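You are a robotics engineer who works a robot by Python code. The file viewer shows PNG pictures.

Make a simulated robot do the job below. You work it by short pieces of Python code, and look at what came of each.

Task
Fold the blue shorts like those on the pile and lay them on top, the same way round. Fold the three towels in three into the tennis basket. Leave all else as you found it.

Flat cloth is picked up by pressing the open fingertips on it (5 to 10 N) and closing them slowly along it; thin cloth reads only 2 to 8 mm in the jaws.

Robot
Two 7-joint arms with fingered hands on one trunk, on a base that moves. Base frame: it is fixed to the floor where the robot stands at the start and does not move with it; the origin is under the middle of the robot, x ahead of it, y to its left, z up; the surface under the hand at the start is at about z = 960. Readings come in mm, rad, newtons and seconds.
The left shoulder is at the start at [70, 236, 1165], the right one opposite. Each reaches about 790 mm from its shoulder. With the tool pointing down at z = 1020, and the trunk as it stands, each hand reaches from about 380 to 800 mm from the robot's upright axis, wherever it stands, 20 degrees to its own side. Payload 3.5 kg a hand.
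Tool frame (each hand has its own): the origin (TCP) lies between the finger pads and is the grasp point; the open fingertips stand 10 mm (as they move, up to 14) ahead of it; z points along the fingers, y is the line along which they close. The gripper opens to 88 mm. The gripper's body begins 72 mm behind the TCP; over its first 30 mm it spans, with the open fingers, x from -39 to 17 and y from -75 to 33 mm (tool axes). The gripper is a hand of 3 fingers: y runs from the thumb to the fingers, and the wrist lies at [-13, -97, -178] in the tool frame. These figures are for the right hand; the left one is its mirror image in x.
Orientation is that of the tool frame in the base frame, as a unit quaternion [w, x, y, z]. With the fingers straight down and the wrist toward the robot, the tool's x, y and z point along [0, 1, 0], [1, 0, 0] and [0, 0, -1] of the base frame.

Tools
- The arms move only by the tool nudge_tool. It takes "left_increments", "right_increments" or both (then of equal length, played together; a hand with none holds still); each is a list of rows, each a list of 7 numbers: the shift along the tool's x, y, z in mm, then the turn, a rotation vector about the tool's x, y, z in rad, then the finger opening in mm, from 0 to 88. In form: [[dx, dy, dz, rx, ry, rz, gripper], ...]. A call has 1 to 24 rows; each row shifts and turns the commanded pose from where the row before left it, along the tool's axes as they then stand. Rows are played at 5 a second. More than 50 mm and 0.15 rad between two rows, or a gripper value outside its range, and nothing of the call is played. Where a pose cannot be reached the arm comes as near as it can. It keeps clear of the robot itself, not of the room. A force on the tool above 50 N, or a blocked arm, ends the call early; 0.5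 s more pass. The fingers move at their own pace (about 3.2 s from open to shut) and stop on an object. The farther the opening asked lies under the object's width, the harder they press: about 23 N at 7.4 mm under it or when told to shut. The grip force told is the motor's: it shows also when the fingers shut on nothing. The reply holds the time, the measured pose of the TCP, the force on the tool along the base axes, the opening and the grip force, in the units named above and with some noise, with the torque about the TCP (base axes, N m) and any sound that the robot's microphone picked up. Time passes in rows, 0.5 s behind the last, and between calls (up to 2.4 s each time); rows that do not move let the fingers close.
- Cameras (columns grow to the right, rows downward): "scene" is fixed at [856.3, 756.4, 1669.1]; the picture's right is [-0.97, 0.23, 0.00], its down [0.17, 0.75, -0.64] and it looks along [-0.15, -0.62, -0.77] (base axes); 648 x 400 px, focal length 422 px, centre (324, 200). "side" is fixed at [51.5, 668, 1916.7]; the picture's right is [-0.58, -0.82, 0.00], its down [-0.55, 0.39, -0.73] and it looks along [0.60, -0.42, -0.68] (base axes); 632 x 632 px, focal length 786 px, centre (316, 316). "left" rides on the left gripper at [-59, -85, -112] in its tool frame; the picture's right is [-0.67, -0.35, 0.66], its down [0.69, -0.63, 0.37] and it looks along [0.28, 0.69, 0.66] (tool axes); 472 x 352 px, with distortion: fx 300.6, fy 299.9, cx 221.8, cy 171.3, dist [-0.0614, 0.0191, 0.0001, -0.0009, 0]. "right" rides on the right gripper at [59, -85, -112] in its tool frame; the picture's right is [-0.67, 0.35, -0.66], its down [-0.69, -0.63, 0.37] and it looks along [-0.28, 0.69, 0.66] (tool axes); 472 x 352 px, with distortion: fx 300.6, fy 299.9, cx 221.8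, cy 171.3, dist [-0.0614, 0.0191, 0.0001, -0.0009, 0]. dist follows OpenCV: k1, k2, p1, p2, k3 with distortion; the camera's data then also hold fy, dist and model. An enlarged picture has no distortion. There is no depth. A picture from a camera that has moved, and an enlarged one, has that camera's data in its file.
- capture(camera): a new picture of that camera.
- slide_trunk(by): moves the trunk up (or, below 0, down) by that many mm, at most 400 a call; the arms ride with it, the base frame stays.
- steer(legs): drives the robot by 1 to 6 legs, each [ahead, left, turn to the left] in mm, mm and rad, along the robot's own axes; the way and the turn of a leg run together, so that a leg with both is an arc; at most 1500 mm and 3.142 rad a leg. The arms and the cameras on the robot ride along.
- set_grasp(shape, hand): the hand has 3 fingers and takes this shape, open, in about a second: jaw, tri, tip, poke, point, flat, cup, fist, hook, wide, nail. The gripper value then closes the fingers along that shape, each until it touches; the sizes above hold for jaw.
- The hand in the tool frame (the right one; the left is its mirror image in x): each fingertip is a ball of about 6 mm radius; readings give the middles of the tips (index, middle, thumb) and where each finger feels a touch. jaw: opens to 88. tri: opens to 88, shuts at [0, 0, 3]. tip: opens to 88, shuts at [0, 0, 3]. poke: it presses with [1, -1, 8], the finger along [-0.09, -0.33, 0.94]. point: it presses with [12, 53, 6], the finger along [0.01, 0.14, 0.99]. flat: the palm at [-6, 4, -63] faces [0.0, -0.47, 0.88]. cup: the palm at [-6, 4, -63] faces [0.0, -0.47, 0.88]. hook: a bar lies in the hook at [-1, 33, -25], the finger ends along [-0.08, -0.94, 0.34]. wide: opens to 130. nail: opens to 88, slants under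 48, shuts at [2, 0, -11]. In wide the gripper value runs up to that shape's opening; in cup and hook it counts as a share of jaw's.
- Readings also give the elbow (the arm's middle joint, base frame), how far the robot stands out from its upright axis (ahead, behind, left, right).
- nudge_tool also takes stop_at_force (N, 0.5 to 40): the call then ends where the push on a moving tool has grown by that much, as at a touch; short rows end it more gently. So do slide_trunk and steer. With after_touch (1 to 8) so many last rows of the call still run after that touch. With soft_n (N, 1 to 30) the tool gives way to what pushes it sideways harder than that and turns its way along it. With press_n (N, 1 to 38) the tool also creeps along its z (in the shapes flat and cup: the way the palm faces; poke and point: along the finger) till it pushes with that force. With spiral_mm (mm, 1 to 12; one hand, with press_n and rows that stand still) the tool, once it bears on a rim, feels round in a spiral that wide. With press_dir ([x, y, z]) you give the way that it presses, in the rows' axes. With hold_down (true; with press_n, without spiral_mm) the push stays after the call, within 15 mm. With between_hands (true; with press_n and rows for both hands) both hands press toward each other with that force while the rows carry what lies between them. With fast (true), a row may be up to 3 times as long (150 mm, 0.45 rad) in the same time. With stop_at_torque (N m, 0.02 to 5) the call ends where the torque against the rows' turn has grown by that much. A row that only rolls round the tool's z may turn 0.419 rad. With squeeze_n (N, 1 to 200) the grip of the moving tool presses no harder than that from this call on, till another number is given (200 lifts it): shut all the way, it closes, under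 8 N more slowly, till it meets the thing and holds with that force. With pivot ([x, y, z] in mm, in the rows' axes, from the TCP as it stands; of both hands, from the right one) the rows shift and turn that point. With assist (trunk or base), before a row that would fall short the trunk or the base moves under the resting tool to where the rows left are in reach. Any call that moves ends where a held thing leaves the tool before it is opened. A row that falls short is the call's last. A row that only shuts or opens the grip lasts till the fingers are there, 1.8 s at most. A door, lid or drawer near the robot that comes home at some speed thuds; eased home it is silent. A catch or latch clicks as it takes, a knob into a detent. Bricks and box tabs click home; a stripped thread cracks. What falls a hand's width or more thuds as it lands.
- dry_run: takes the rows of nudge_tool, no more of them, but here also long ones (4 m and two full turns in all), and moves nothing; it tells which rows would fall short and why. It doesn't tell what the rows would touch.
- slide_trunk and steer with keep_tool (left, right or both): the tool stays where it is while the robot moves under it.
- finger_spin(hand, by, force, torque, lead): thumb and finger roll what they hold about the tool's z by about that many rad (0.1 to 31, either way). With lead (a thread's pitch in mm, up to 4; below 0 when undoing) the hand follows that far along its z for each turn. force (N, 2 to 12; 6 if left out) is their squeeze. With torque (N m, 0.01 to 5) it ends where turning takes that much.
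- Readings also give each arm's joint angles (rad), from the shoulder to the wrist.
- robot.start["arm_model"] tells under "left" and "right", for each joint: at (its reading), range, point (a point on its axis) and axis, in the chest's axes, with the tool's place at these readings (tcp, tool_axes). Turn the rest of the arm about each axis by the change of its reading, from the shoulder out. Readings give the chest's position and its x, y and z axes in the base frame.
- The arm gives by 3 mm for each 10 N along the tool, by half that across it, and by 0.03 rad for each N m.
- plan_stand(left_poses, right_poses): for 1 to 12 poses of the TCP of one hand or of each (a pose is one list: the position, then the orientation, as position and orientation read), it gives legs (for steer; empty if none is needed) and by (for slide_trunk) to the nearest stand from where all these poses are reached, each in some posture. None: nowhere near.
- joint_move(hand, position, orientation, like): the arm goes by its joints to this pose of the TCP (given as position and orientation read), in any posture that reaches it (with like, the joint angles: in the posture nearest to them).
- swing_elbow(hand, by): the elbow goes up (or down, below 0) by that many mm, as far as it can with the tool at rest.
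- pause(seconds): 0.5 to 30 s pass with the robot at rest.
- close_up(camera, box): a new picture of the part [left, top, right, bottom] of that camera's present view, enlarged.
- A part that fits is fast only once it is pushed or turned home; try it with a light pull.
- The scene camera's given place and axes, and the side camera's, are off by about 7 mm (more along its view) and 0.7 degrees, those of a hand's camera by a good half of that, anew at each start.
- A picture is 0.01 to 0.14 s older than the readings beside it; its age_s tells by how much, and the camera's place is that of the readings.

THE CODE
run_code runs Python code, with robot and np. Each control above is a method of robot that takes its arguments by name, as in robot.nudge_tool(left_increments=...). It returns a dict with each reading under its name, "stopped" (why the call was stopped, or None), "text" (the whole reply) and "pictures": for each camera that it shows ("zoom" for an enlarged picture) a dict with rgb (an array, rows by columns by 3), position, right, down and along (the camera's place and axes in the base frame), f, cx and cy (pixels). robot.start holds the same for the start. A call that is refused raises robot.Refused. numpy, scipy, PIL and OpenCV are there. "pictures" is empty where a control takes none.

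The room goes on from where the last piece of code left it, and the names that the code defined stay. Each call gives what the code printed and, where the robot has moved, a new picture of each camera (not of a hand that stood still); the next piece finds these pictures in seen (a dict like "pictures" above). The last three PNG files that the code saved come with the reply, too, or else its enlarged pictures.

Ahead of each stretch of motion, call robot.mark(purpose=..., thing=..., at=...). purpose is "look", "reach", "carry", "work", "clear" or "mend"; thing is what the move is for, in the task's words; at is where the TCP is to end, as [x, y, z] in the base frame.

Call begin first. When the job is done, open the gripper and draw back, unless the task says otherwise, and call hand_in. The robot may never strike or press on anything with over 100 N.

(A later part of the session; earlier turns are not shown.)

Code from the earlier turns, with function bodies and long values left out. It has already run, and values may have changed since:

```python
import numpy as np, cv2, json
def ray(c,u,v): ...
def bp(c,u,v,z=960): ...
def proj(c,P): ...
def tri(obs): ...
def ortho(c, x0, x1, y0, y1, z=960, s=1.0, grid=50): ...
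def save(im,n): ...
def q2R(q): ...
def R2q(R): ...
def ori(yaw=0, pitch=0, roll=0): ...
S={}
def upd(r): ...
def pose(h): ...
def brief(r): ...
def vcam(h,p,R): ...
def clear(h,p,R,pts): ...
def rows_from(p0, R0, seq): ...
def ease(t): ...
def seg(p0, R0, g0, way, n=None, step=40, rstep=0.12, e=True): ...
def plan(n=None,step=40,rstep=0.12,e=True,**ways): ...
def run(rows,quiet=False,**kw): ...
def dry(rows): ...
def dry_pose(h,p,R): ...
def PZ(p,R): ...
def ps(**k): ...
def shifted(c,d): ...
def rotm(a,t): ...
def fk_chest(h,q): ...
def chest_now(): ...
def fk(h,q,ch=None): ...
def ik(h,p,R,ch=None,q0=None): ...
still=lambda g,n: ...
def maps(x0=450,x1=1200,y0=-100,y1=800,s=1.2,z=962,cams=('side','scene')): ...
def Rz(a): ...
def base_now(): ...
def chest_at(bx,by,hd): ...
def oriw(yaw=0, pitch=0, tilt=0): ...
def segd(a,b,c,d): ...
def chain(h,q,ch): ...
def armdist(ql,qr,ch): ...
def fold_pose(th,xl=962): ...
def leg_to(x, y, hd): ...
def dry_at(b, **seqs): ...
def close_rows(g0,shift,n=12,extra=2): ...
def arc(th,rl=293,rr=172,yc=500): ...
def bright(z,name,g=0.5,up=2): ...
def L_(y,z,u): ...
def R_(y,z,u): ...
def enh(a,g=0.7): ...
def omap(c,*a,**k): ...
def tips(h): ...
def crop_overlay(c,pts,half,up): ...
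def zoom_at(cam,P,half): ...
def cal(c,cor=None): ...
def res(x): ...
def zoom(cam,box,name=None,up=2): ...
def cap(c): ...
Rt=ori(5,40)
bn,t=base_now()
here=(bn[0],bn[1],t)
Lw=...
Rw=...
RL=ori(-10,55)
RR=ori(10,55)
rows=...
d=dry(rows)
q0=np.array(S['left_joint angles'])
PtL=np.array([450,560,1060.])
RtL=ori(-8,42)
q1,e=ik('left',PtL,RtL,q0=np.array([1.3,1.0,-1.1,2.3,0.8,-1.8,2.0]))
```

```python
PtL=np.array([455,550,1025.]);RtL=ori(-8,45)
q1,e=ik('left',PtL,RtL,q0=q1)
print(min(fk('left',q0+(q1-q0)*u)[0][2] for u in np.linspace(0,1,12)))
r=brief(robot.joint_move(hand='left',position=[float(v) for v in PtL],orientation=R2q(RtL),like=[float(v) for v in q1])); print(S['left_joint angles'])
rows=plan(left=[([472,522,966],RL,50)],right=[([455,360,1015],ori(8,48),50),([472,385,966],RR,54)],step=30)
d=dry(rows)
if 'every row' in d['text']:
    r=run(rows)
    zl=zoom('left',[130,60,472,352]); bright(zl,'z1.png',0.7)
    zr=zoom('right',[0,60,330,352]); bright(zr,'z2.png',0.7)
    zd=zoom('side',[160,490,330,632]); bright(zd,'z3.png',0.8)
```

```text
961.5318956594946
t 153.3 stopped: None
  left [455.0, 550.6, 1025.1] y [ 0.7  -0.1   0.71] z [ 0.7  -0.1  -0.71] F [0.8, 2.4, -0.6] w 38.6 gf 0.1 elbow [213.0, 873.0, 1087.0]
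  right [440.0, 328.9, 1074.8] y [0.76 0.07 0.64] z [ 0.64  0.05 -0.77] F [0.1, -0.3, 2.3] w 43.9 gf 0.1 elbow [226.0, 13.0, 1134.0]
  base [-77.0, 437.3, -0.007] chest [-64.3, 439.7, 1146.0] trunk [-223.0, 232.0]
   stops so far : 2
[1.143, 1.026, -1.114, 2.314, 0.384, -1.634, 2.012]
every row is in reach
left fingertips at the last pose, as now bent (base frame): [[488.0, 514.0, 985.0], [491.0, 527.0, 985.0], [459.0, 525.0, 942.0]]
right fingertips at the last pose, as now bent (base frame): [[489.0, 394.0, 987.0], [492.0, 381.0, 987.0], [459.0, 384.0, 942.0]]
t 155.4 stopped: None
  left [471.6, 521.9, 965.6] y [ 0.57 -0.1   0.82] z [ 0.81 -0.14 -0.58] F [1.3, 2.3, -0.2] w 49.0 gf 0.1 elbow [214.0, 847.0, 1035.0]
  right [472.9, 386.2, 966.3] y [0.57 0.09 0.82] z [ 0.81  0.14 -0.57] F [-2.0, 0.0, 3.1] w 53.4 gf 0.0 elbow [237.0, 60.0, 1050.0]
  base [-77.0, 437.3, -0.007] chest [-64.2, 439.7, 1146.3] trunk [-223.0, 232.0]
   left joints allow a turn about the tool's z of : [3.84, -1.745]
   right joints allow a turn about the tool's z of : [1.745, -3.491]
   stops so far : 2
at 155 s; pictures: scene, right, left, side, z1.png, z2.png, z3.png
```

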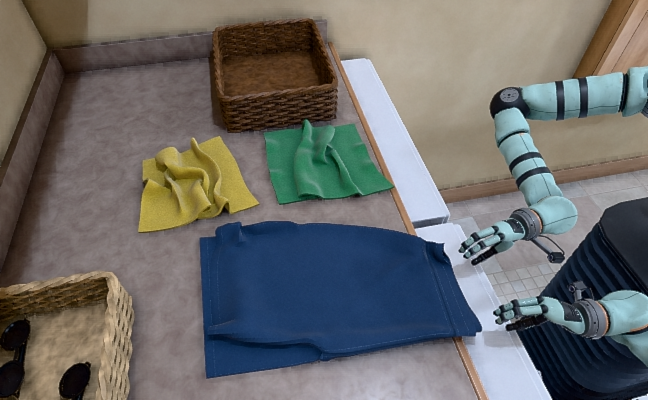

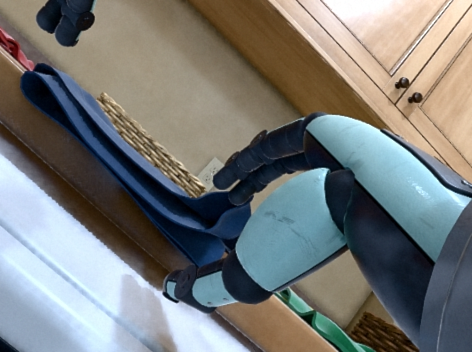

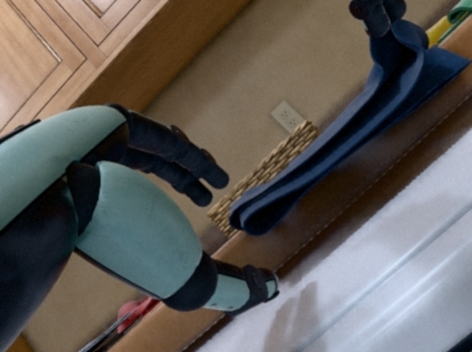

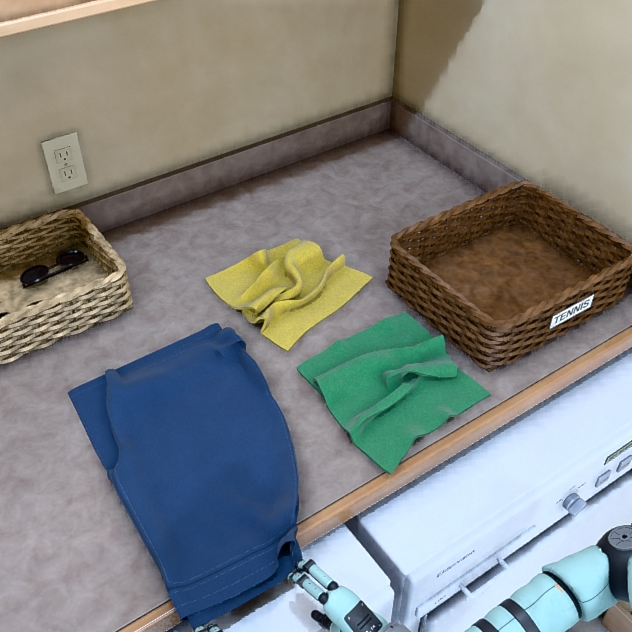

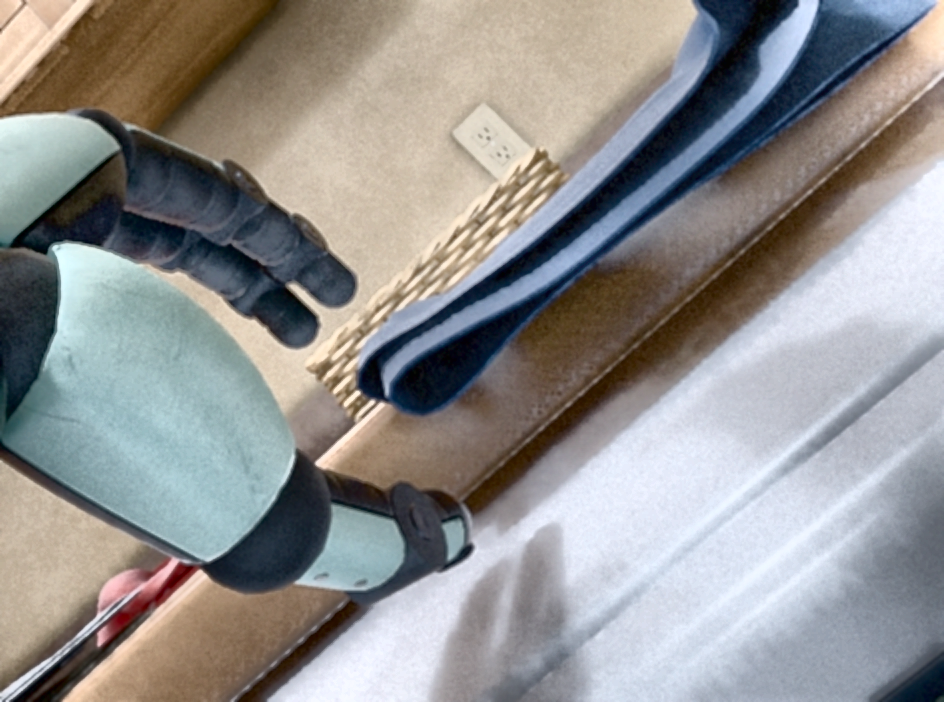

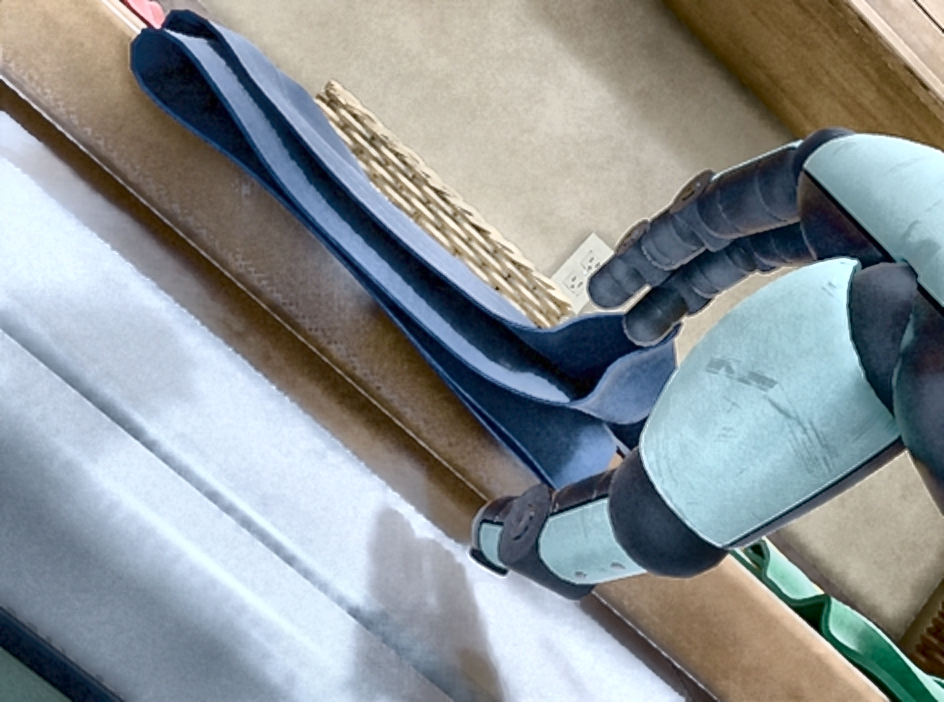

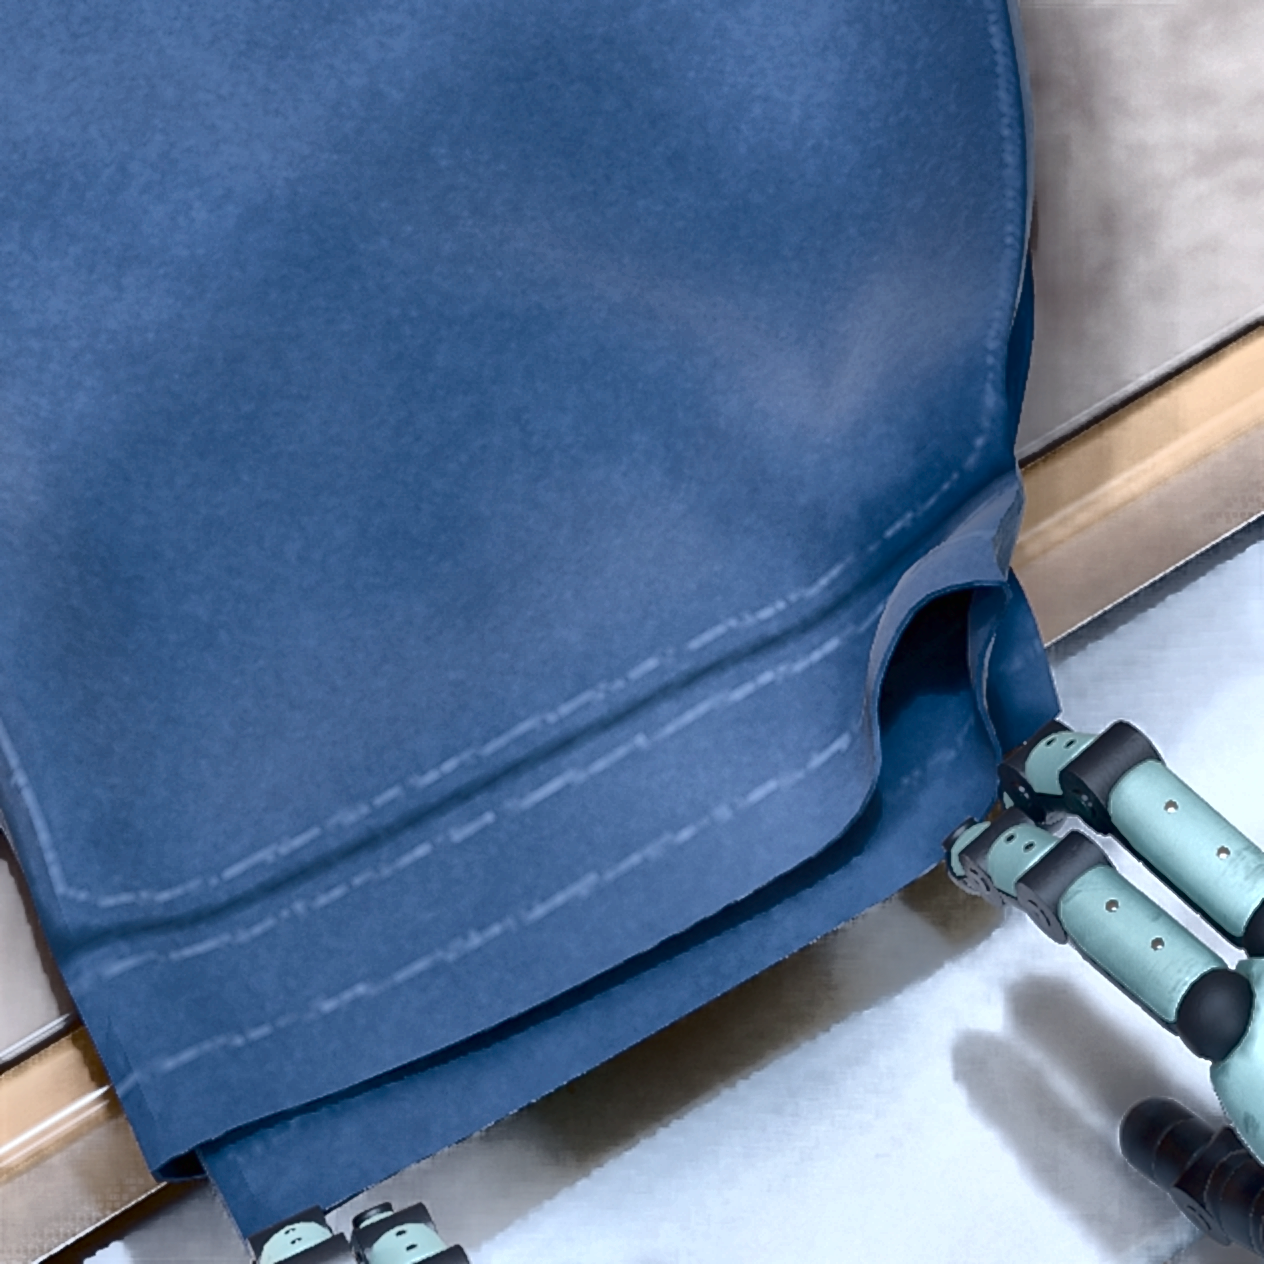

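```python
def front(c,x,y0,y1,z0,z1,s=4,grid=10):
    zs_=np.arange(z1,z0,-1/s); ys=np.arange(y1,y0,-1/s); Z,Y=np.meshgrid(zs_,ys,indexing='ij')
    uv=proj(c,np.stack([np.full_like(Z,x),Y,Z],-1)).astype(np.float32); im=cv2.remap(enh(c['rgb']),uv[...,0],uv[...,1],cv2.INTER_CUBIC); ov=im.copy()
    for z in range(z0,z1+1,grid): r_=int((z1-z)*s); cv2.line(ov,(0,r_),(im.shape[1],r_),(255,255,255),1)
    for y in range(y0,y1+1,grid*2): r_=int((y1-y)*s); cv2.line(ov,(r_,0),(r_,im.shape[0]),(255,255,255),1)
    im=cv2.addWeighted(im,.8,ov,.2,0)
    for z in range(z0,z1+1,grid): cv2.putText(im,str(z),(2,int((z1-z)*s)-2),0,0.4,(255,60,60),1,cv2.LINE_AA)
    for y in range(y0,y1+1,grid*2): cv2.putText(im,str(y),(int((y1-y)*s)+2,12),0,0.4,(255,60,60),1,cv2.LINE_AA)
    return im
save(np.vstack([front(cap('left'),516,320,560,920,1010,s=5),front(cap('right'),516,320,560,920,1010,s=5)]),'o1.png')
print(tri([(zl,400/2,405/2),(zr,137/2,45/2)]),tri([(zl,362/2,385/2),(zr,172/2,12/2)]))
```

```text
(array([528.99574081, 527.55176065, 957.0610739 ]), [0.9853937672403162, 0.9853937672402999]) (array([541.5419553 , 534.91297049, 969.84814453]), [0.6345914173366028, 0.6345914173364198])
at 155 s; pictures: o1.png
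```

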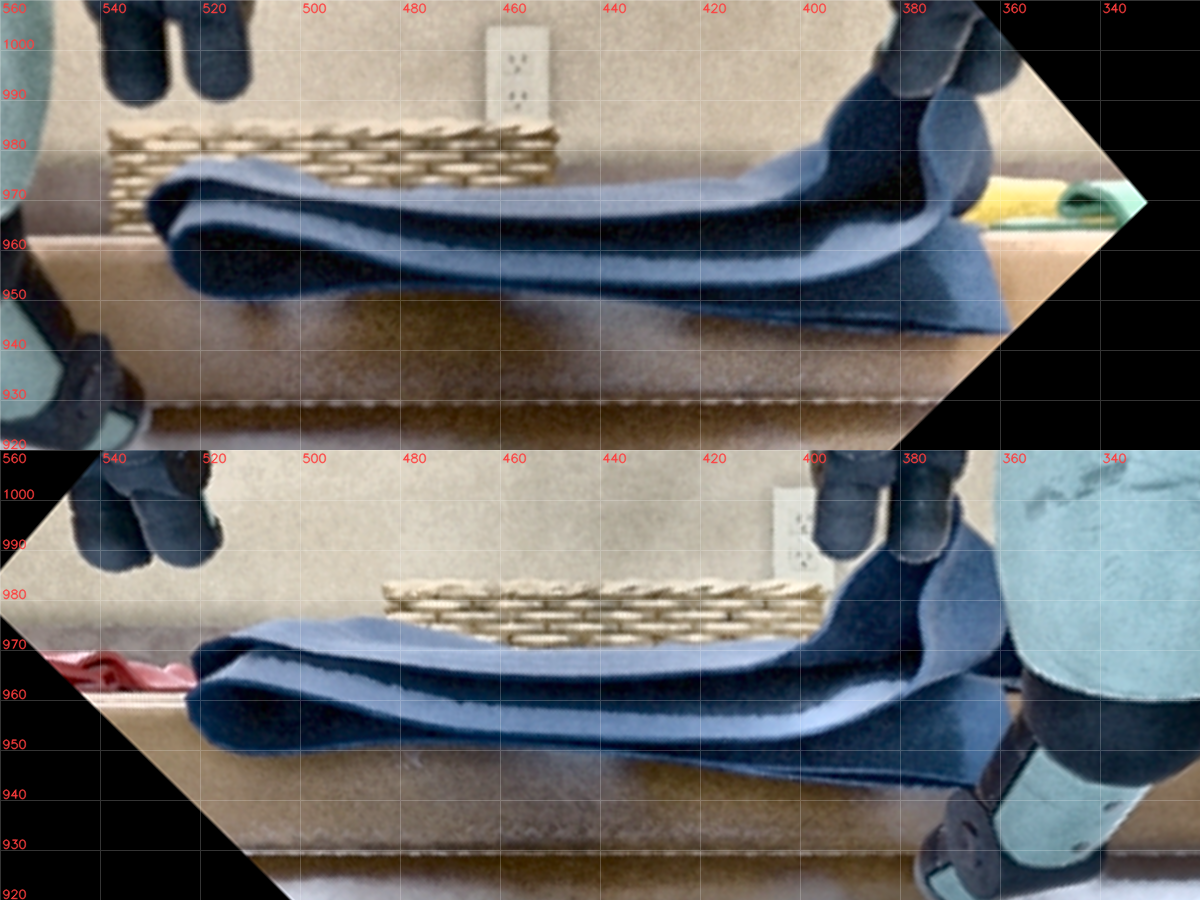

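```python
def at_thumb(T,R,g): return (np.array(T,float)+R@np.array([0,max(g,4)/2+6,-2]),R,g)
Lw=[at_thumb([505,513,934],RL,50),at_thumb([536,512,938],RL,50),at_thumb([541,512,965],RL,46),at_thumb([554,511,968],RL,40)]
Rw=[at_thumb([500,410,930],RR,54),at_thumb([532,414,934],RR,54),at_thumb([539,414,960],RR,48),at_thumb([545,414,966],RR,42)]
rows=plan(left=Lw,right=Rw,step=16)
d=dry(rows)
if 'every row' in d['text']:
    r=run(rows)
    zl=zoom('left',[130,60,472,352]); bright(zl,'z1.png',0.7)
    zr=zoom('right',[0,60,330,352]); bright(zr,'z2.png',0.7)
    zd=zoom('side',[160,490,330,632]); bright(zd,'z3.png',0.8)
```

```text
every row is in reach
left fingertips at the last pose, as now bent (base frame): [[587.0, 500.0, 1015.0], [589.0, 514.0, 1015.0], [553.0, 511.0, 964.0]]
right fingertips at the last pose, as now bent (base frame): [[578.0, 425.0, 1014.0], [581.0, 412.0, 1015.0], [541.0, 414.0, 960.0]]
t 158.0 stopped: None
  left [567.7, 508.9, 991.3] y [ 0.56 -0.1   0.82] z [ 0.81 -0.14 -0.57] F [-0.1, 1.9, 0.3] w 35.6 gf 0.1 elbow [249.0, 813.0, 1066.0]
  right [558.6, 416.7, 989.6] y [0.56 0.1  0.82] z [ 0.81  0.14 -0.57] F [-1.4, 0.3, 2.1] w 41.4 gf 0.1 elbow [267.0, 104.0, 1079.0]
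  base [-77.0, 437.3, -0.007] chest [-63.7, 439.8, 1146.4] trunk [-223.0, 232.0]
   left joints allow a turn about the tool's z of : [4.363, -0.698]
   right joints allow a turn about the tool's z of : [1.047, -4.014]
   stops so far : 2
at 158 s; pictures: scene, right, left, side, z1.png, z2.png, z3.png
```

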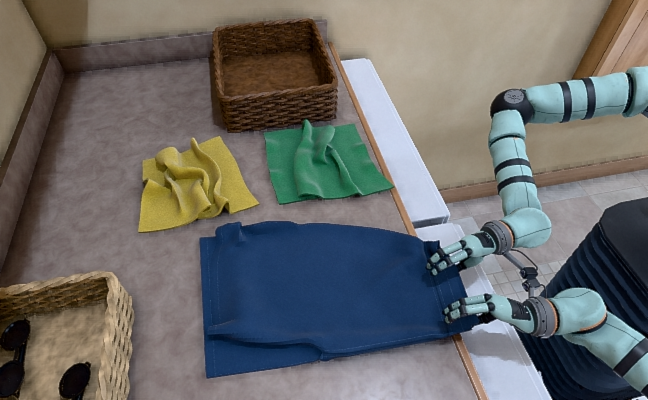

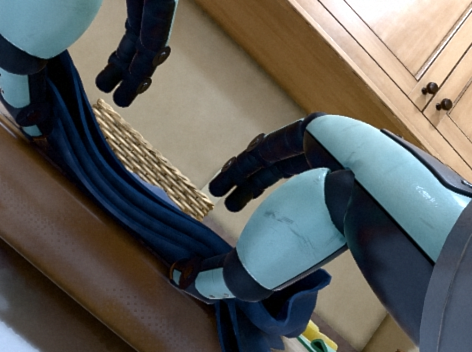

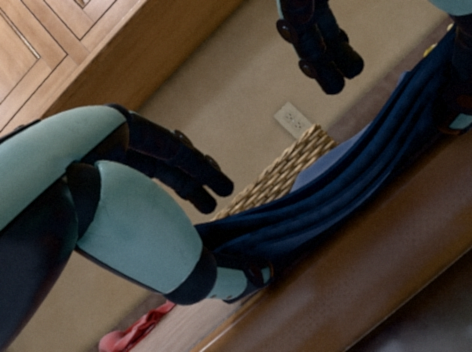

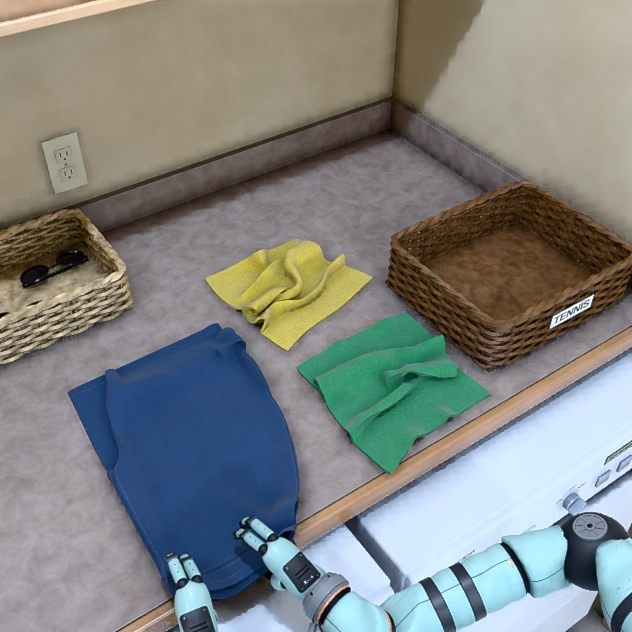

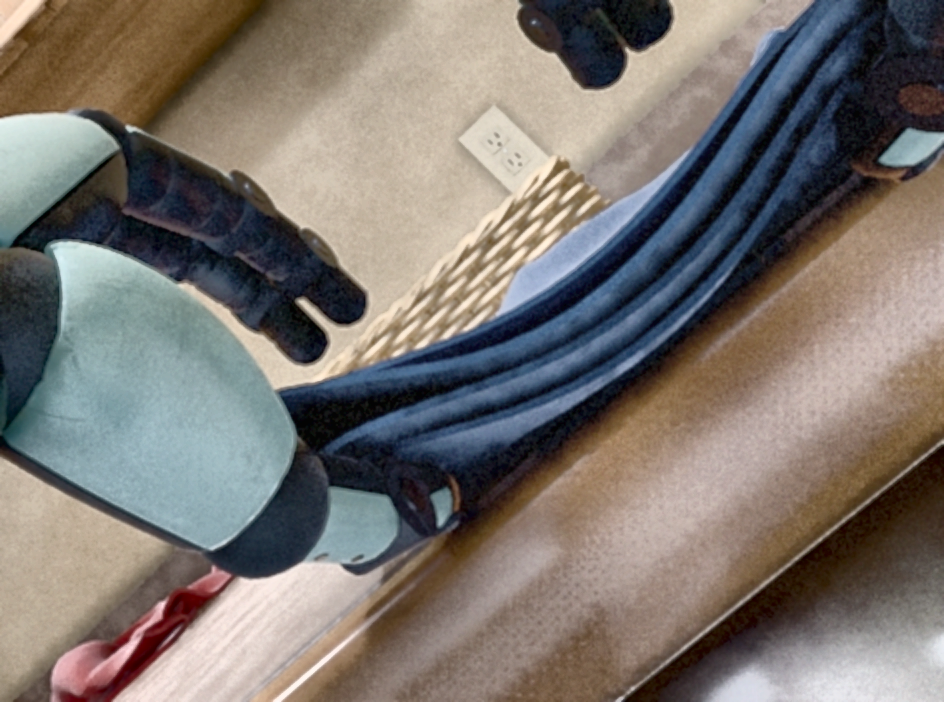

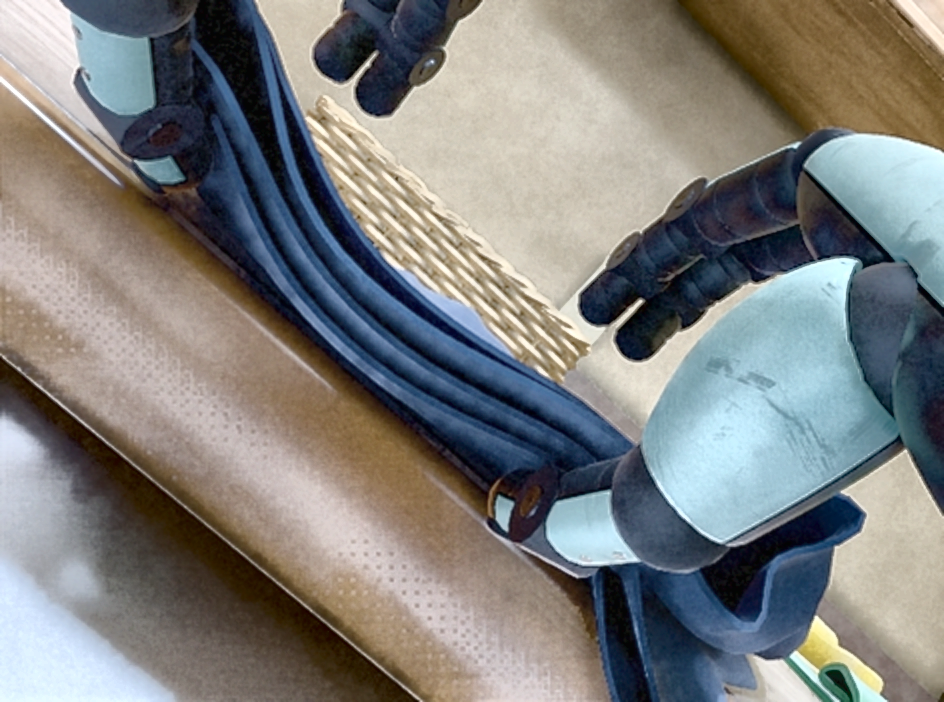

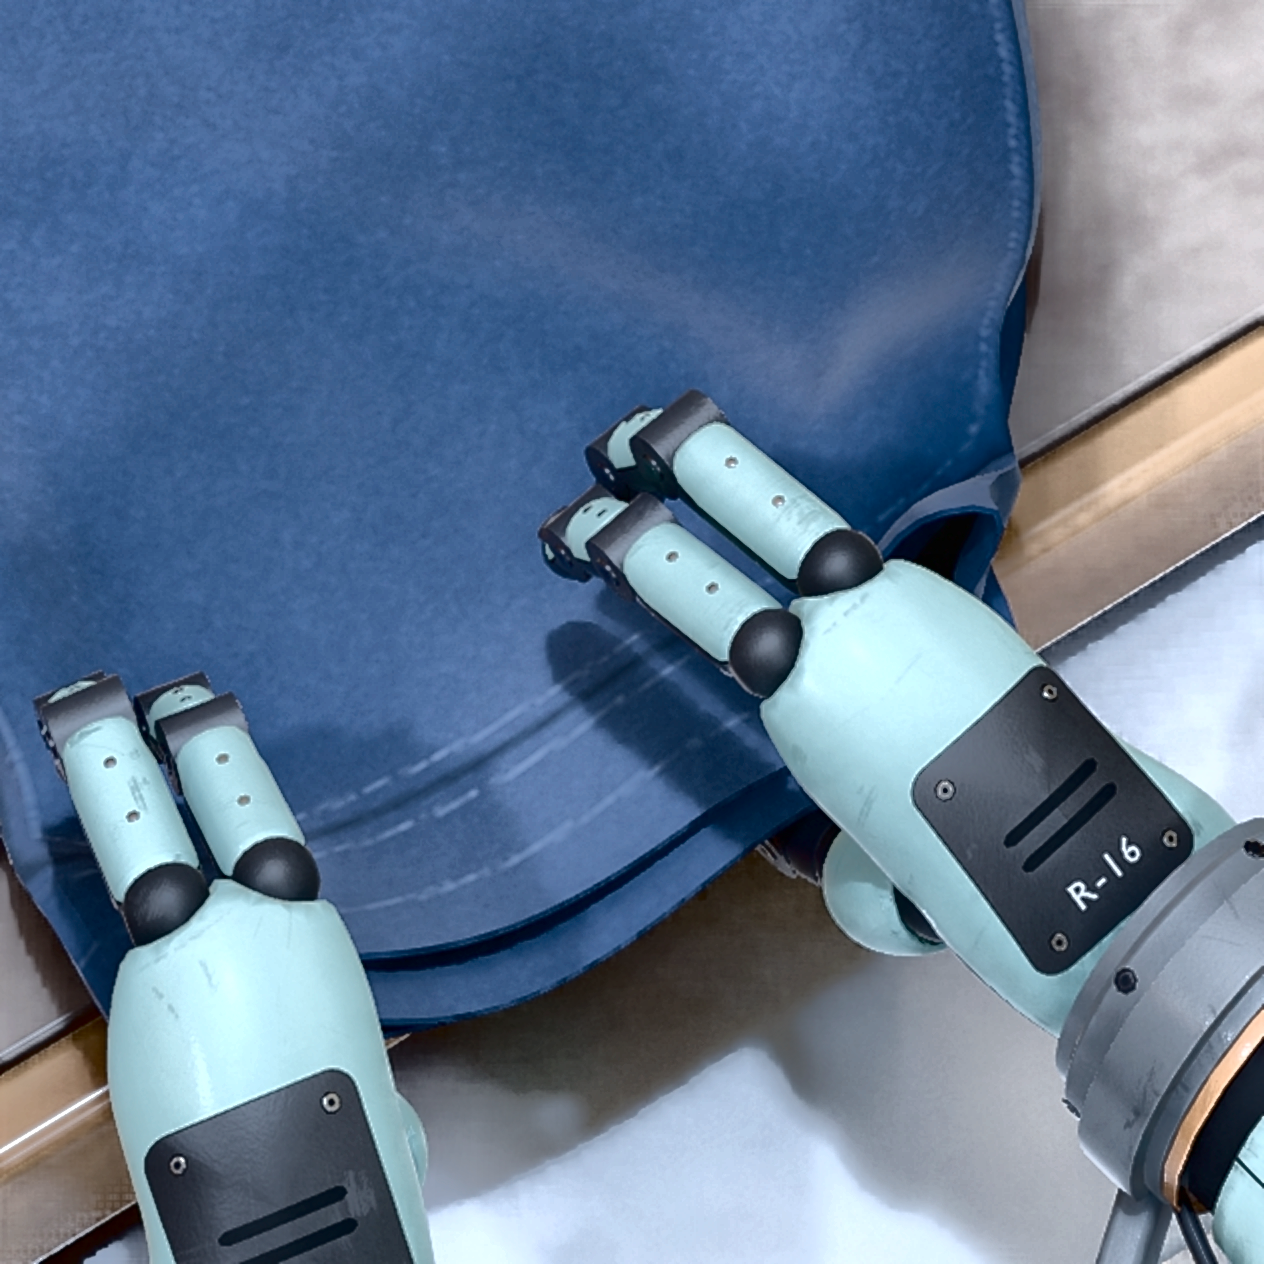

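```python
sl=[at_thumb([554+i*0.2,511,968+i*0.9],RL,g) for i,g in enumerate([35,30,25,20,15,10,5,0],1)]
sr=[at_thumb([545+i*0.2,414,966+i*0.7],RR,g) for i,g in enumerate([37,32,27,22,18,15,15,15],1)]
sl+=[sl[-1]]*8
sr+=[at_thumb([546.5,y,972],RR,15) for y in (410,402,393,385,380)]+[at_thumb([547,380,973],RR,g) for g in (9,0,0)]
rows={'left_increments':rows_from(*pose('left'),sl),'right_increments':rows_from(*pose('right'),sr)}
r=run(rows)
print(S['left_fingertips'],S['right_fingertips'])
zl=zoom('left',[130,60,472,352]); bright(zl,'z1.png',0.7)
zs=zoom('scene',[380,205,500,360]); bright(zs,'z2.png',0.7)
zd=zoom('side',[160,490,330,632]); bright(zd,'z3.png',0.8)
```

```text
t 162.2 stopped: None
  left [558.3, 510.3, 982.8] y [ 0.57 -0.1   0.82] z [ 0.81 -0.14 -0.58] F [1.4, 0.0, -0.5] w 3.2 gf 23.3 elbow [247.0, 816.0, 1065.0]
  right [550.5, 380.3, 980.8] y [0.56 0.1  0.82] z [ 0.81  0.14 -0.57] F [0.1, 2.5, 3.4] w 6.9 gf 22.6 elbow [254.0, 73.0, 1080.0]
  base [-77.0, 437.3, -0.007] chest [-63.8, 439.5, 1146.6] trunk [-223.0, 232.0]
   left joints allow a turn about the tool's z of : [4.363, -1.92]
   right joints allow a turn about the tool's z of : [1.92, -4.363]
   stops so far : 2
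[[-4.5, 8.9, 3.5], [10.1, 6.0, 3.1], [-1.2, -6.3, 1.8]] [[7.5, 7.3, 2.4], [-10.4, 6.8, 1.1], [2.3, -6.5, 1.2]]
at 162 s; pictures: scene, right, left, side, z1.png, z2.png, z3.png
```

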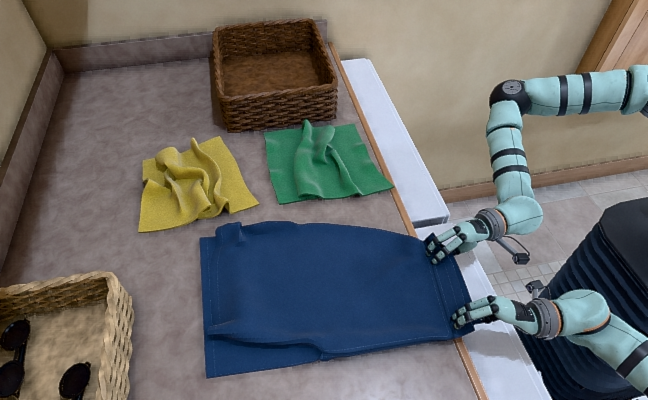

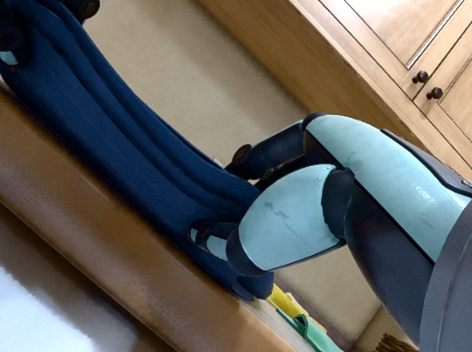

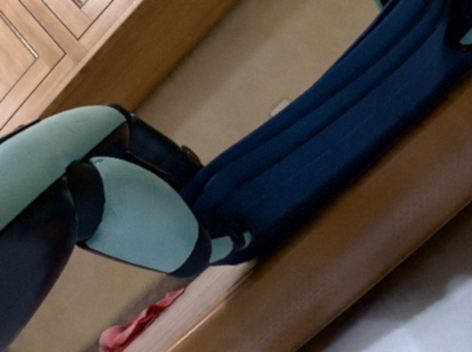

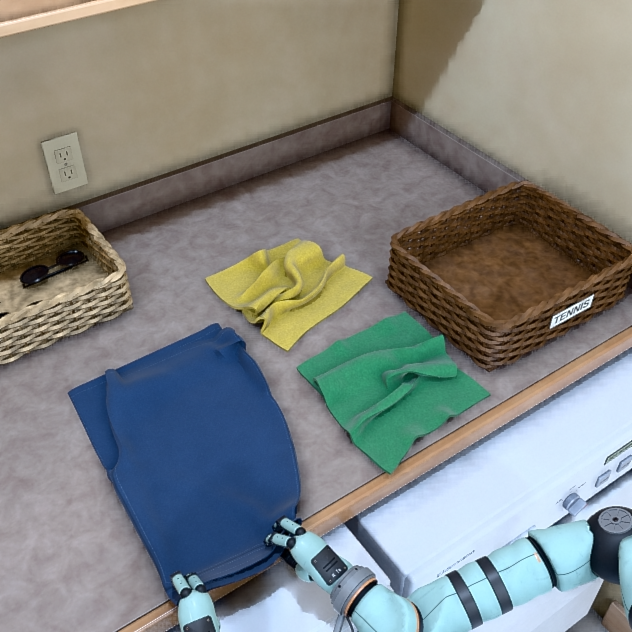

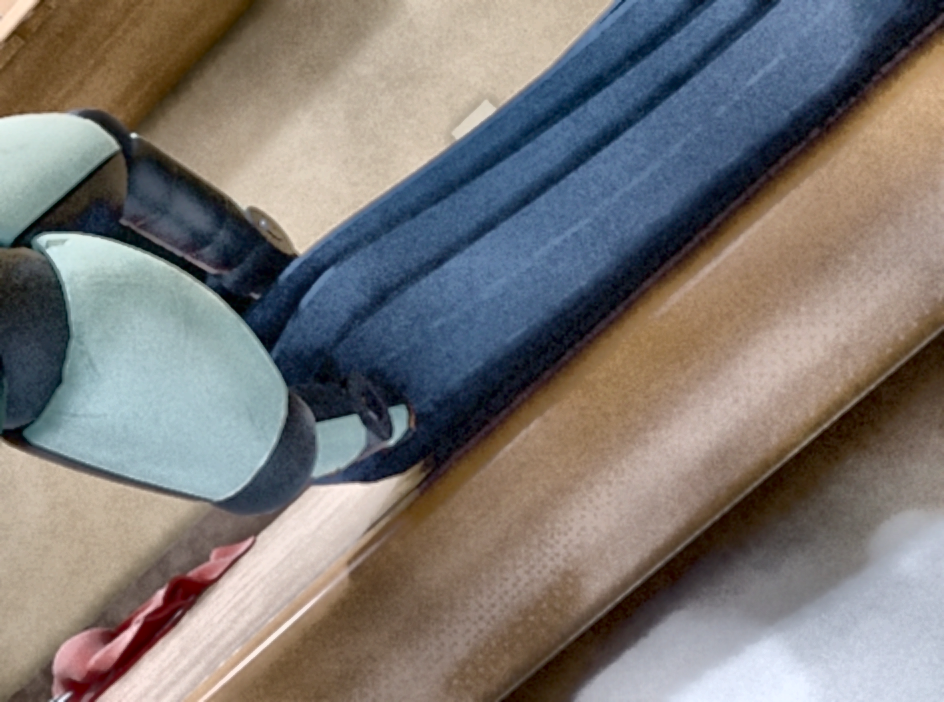

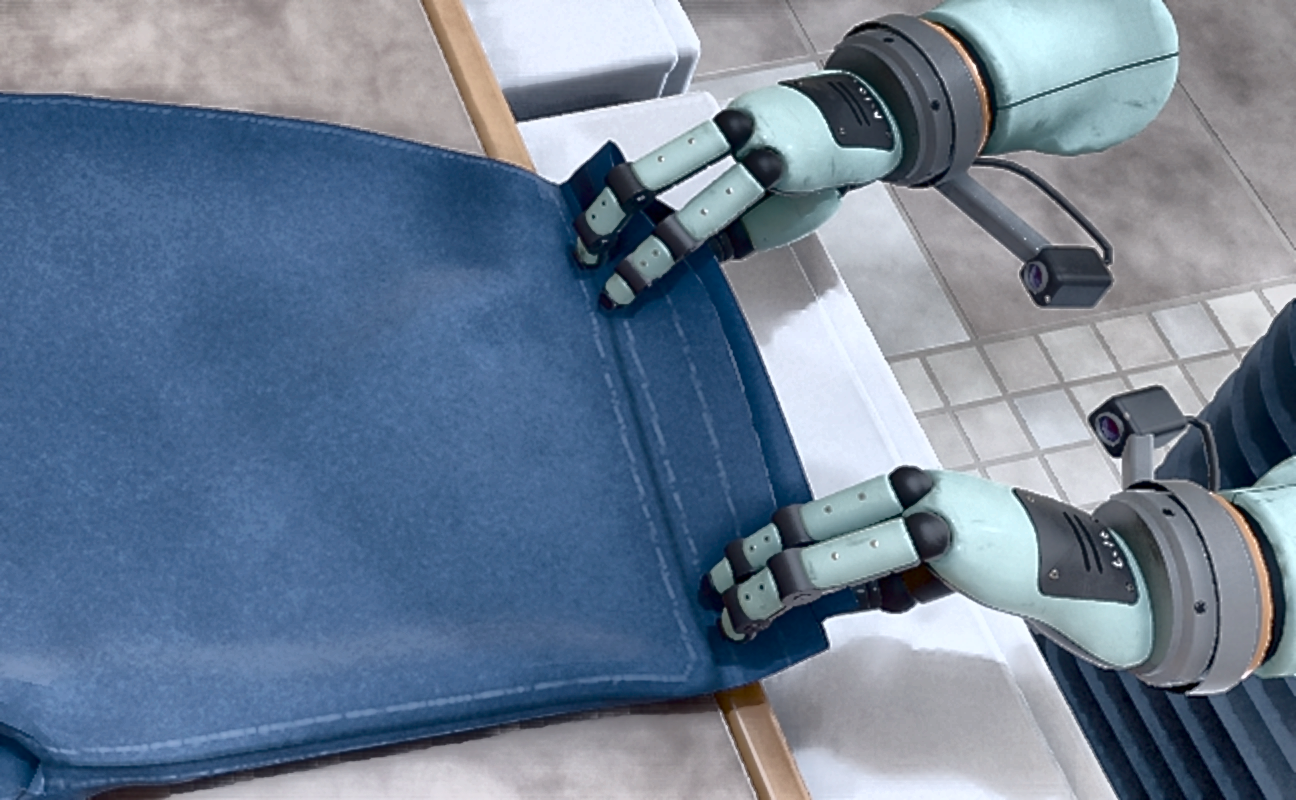

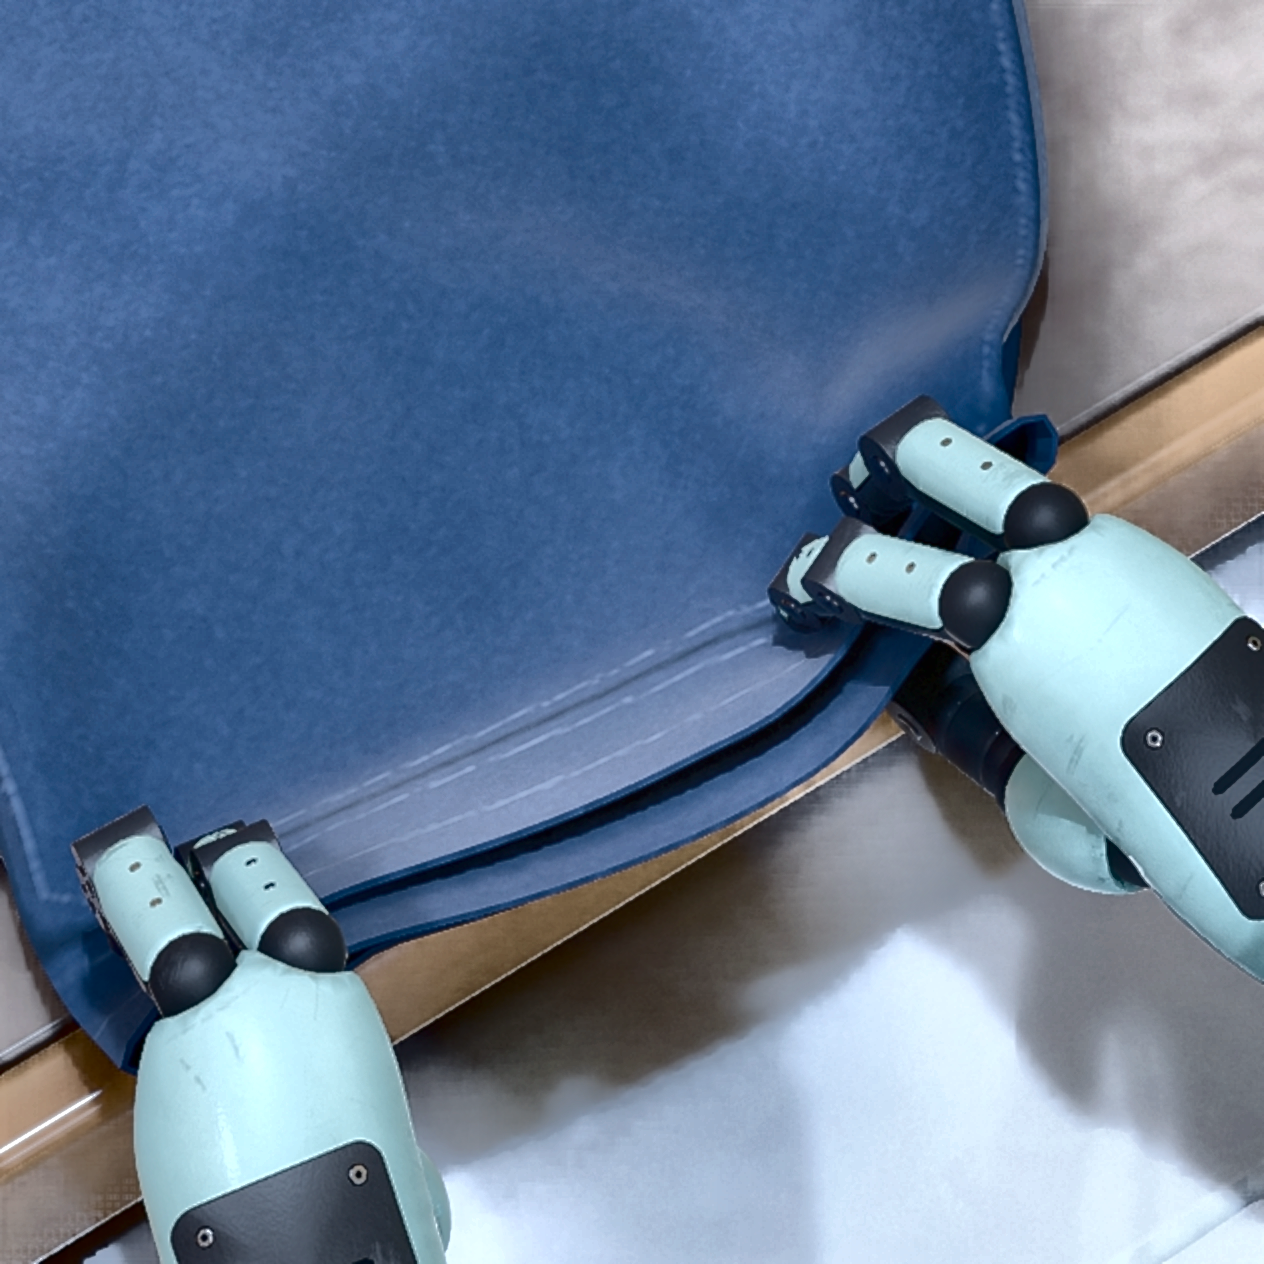

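```python
def both(x,z,pt,yl=510,yr=380,dx=4,yaw=10,g=0): return ([x+dx,yl,z],ori(-yaw,pt),g),([x-dx,yr,z],ori(yaw,pt),g)
def plan2(ws,**k): return plan(left=[w[0] for w in ws],right=[w[1] for w in ws],**k)
rows=plan2([both(520,1020,52),both(465,1085,38),both(425,1140,25)],step=22)
d=dry(rows)
if 'every row' in d['text']:
    robot.mark(purpose='work',thing='blue shorts, fold waist over legs',at=[770,510,995])
    r=run(rows)
    zs=zoom('scene',[220,190,540,390]); bright(zs,'z1.png',0.7); zd=zoom('side',[100,330,400,630]); bright(zd,'z2.png',0.8)
    save(np.hstack([omap(zs,490,900,150,560,z=964,s=1.7),omap(zd,490,900,150,560,z=964,s=1.7)]),'o1.png')
```

```text
every row is in reach
left fingertips at the last pose, as now bent (base frame): [[437.0, 504.0, 1141.0], [437.0, 519.0, 1140.0], [424.0, 510.0, 1136.0]]
right fingertips at the last pose, as now bent (base frame): [[426.0, 390.0, 1141.0], [429.0, 373.0, 1141.0], [415.0, 383.0, 1137.0]]
t 165.1 stopped: None
  left [429.2, 510.3, 1140.3] y [ 0.89 -0.16  0.43] z [ 0.42 -0.07 -0.91] F [1.0, 0.2, -0.8] w 3.0 gf 23.0 elbow [250.0, 832.0, 1204.0]
  right [421.3, 381.1, 1140.1] y [0.89 0.16 0.42] z [ 0.41  0.07 -0.91] F [0.2, 1.3, 0.3] w 0.9 gf 22.6 elbow [248.0, 56.0, 1222.0]
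  base [-77.0, 437.3, -0.007] chest [-63.7, 439.7, 1144.9] trunk [-223.0, 232.0]
   left joints allow a turn about the tool's z of : [2.618, -0.698]
   right joints allow a turn about the tool's z of : [0.698, -2.618]
   stops so far : 2
at 166 s; pictures: scene, right, left, side, z1.png, z2.png, o1.png
```

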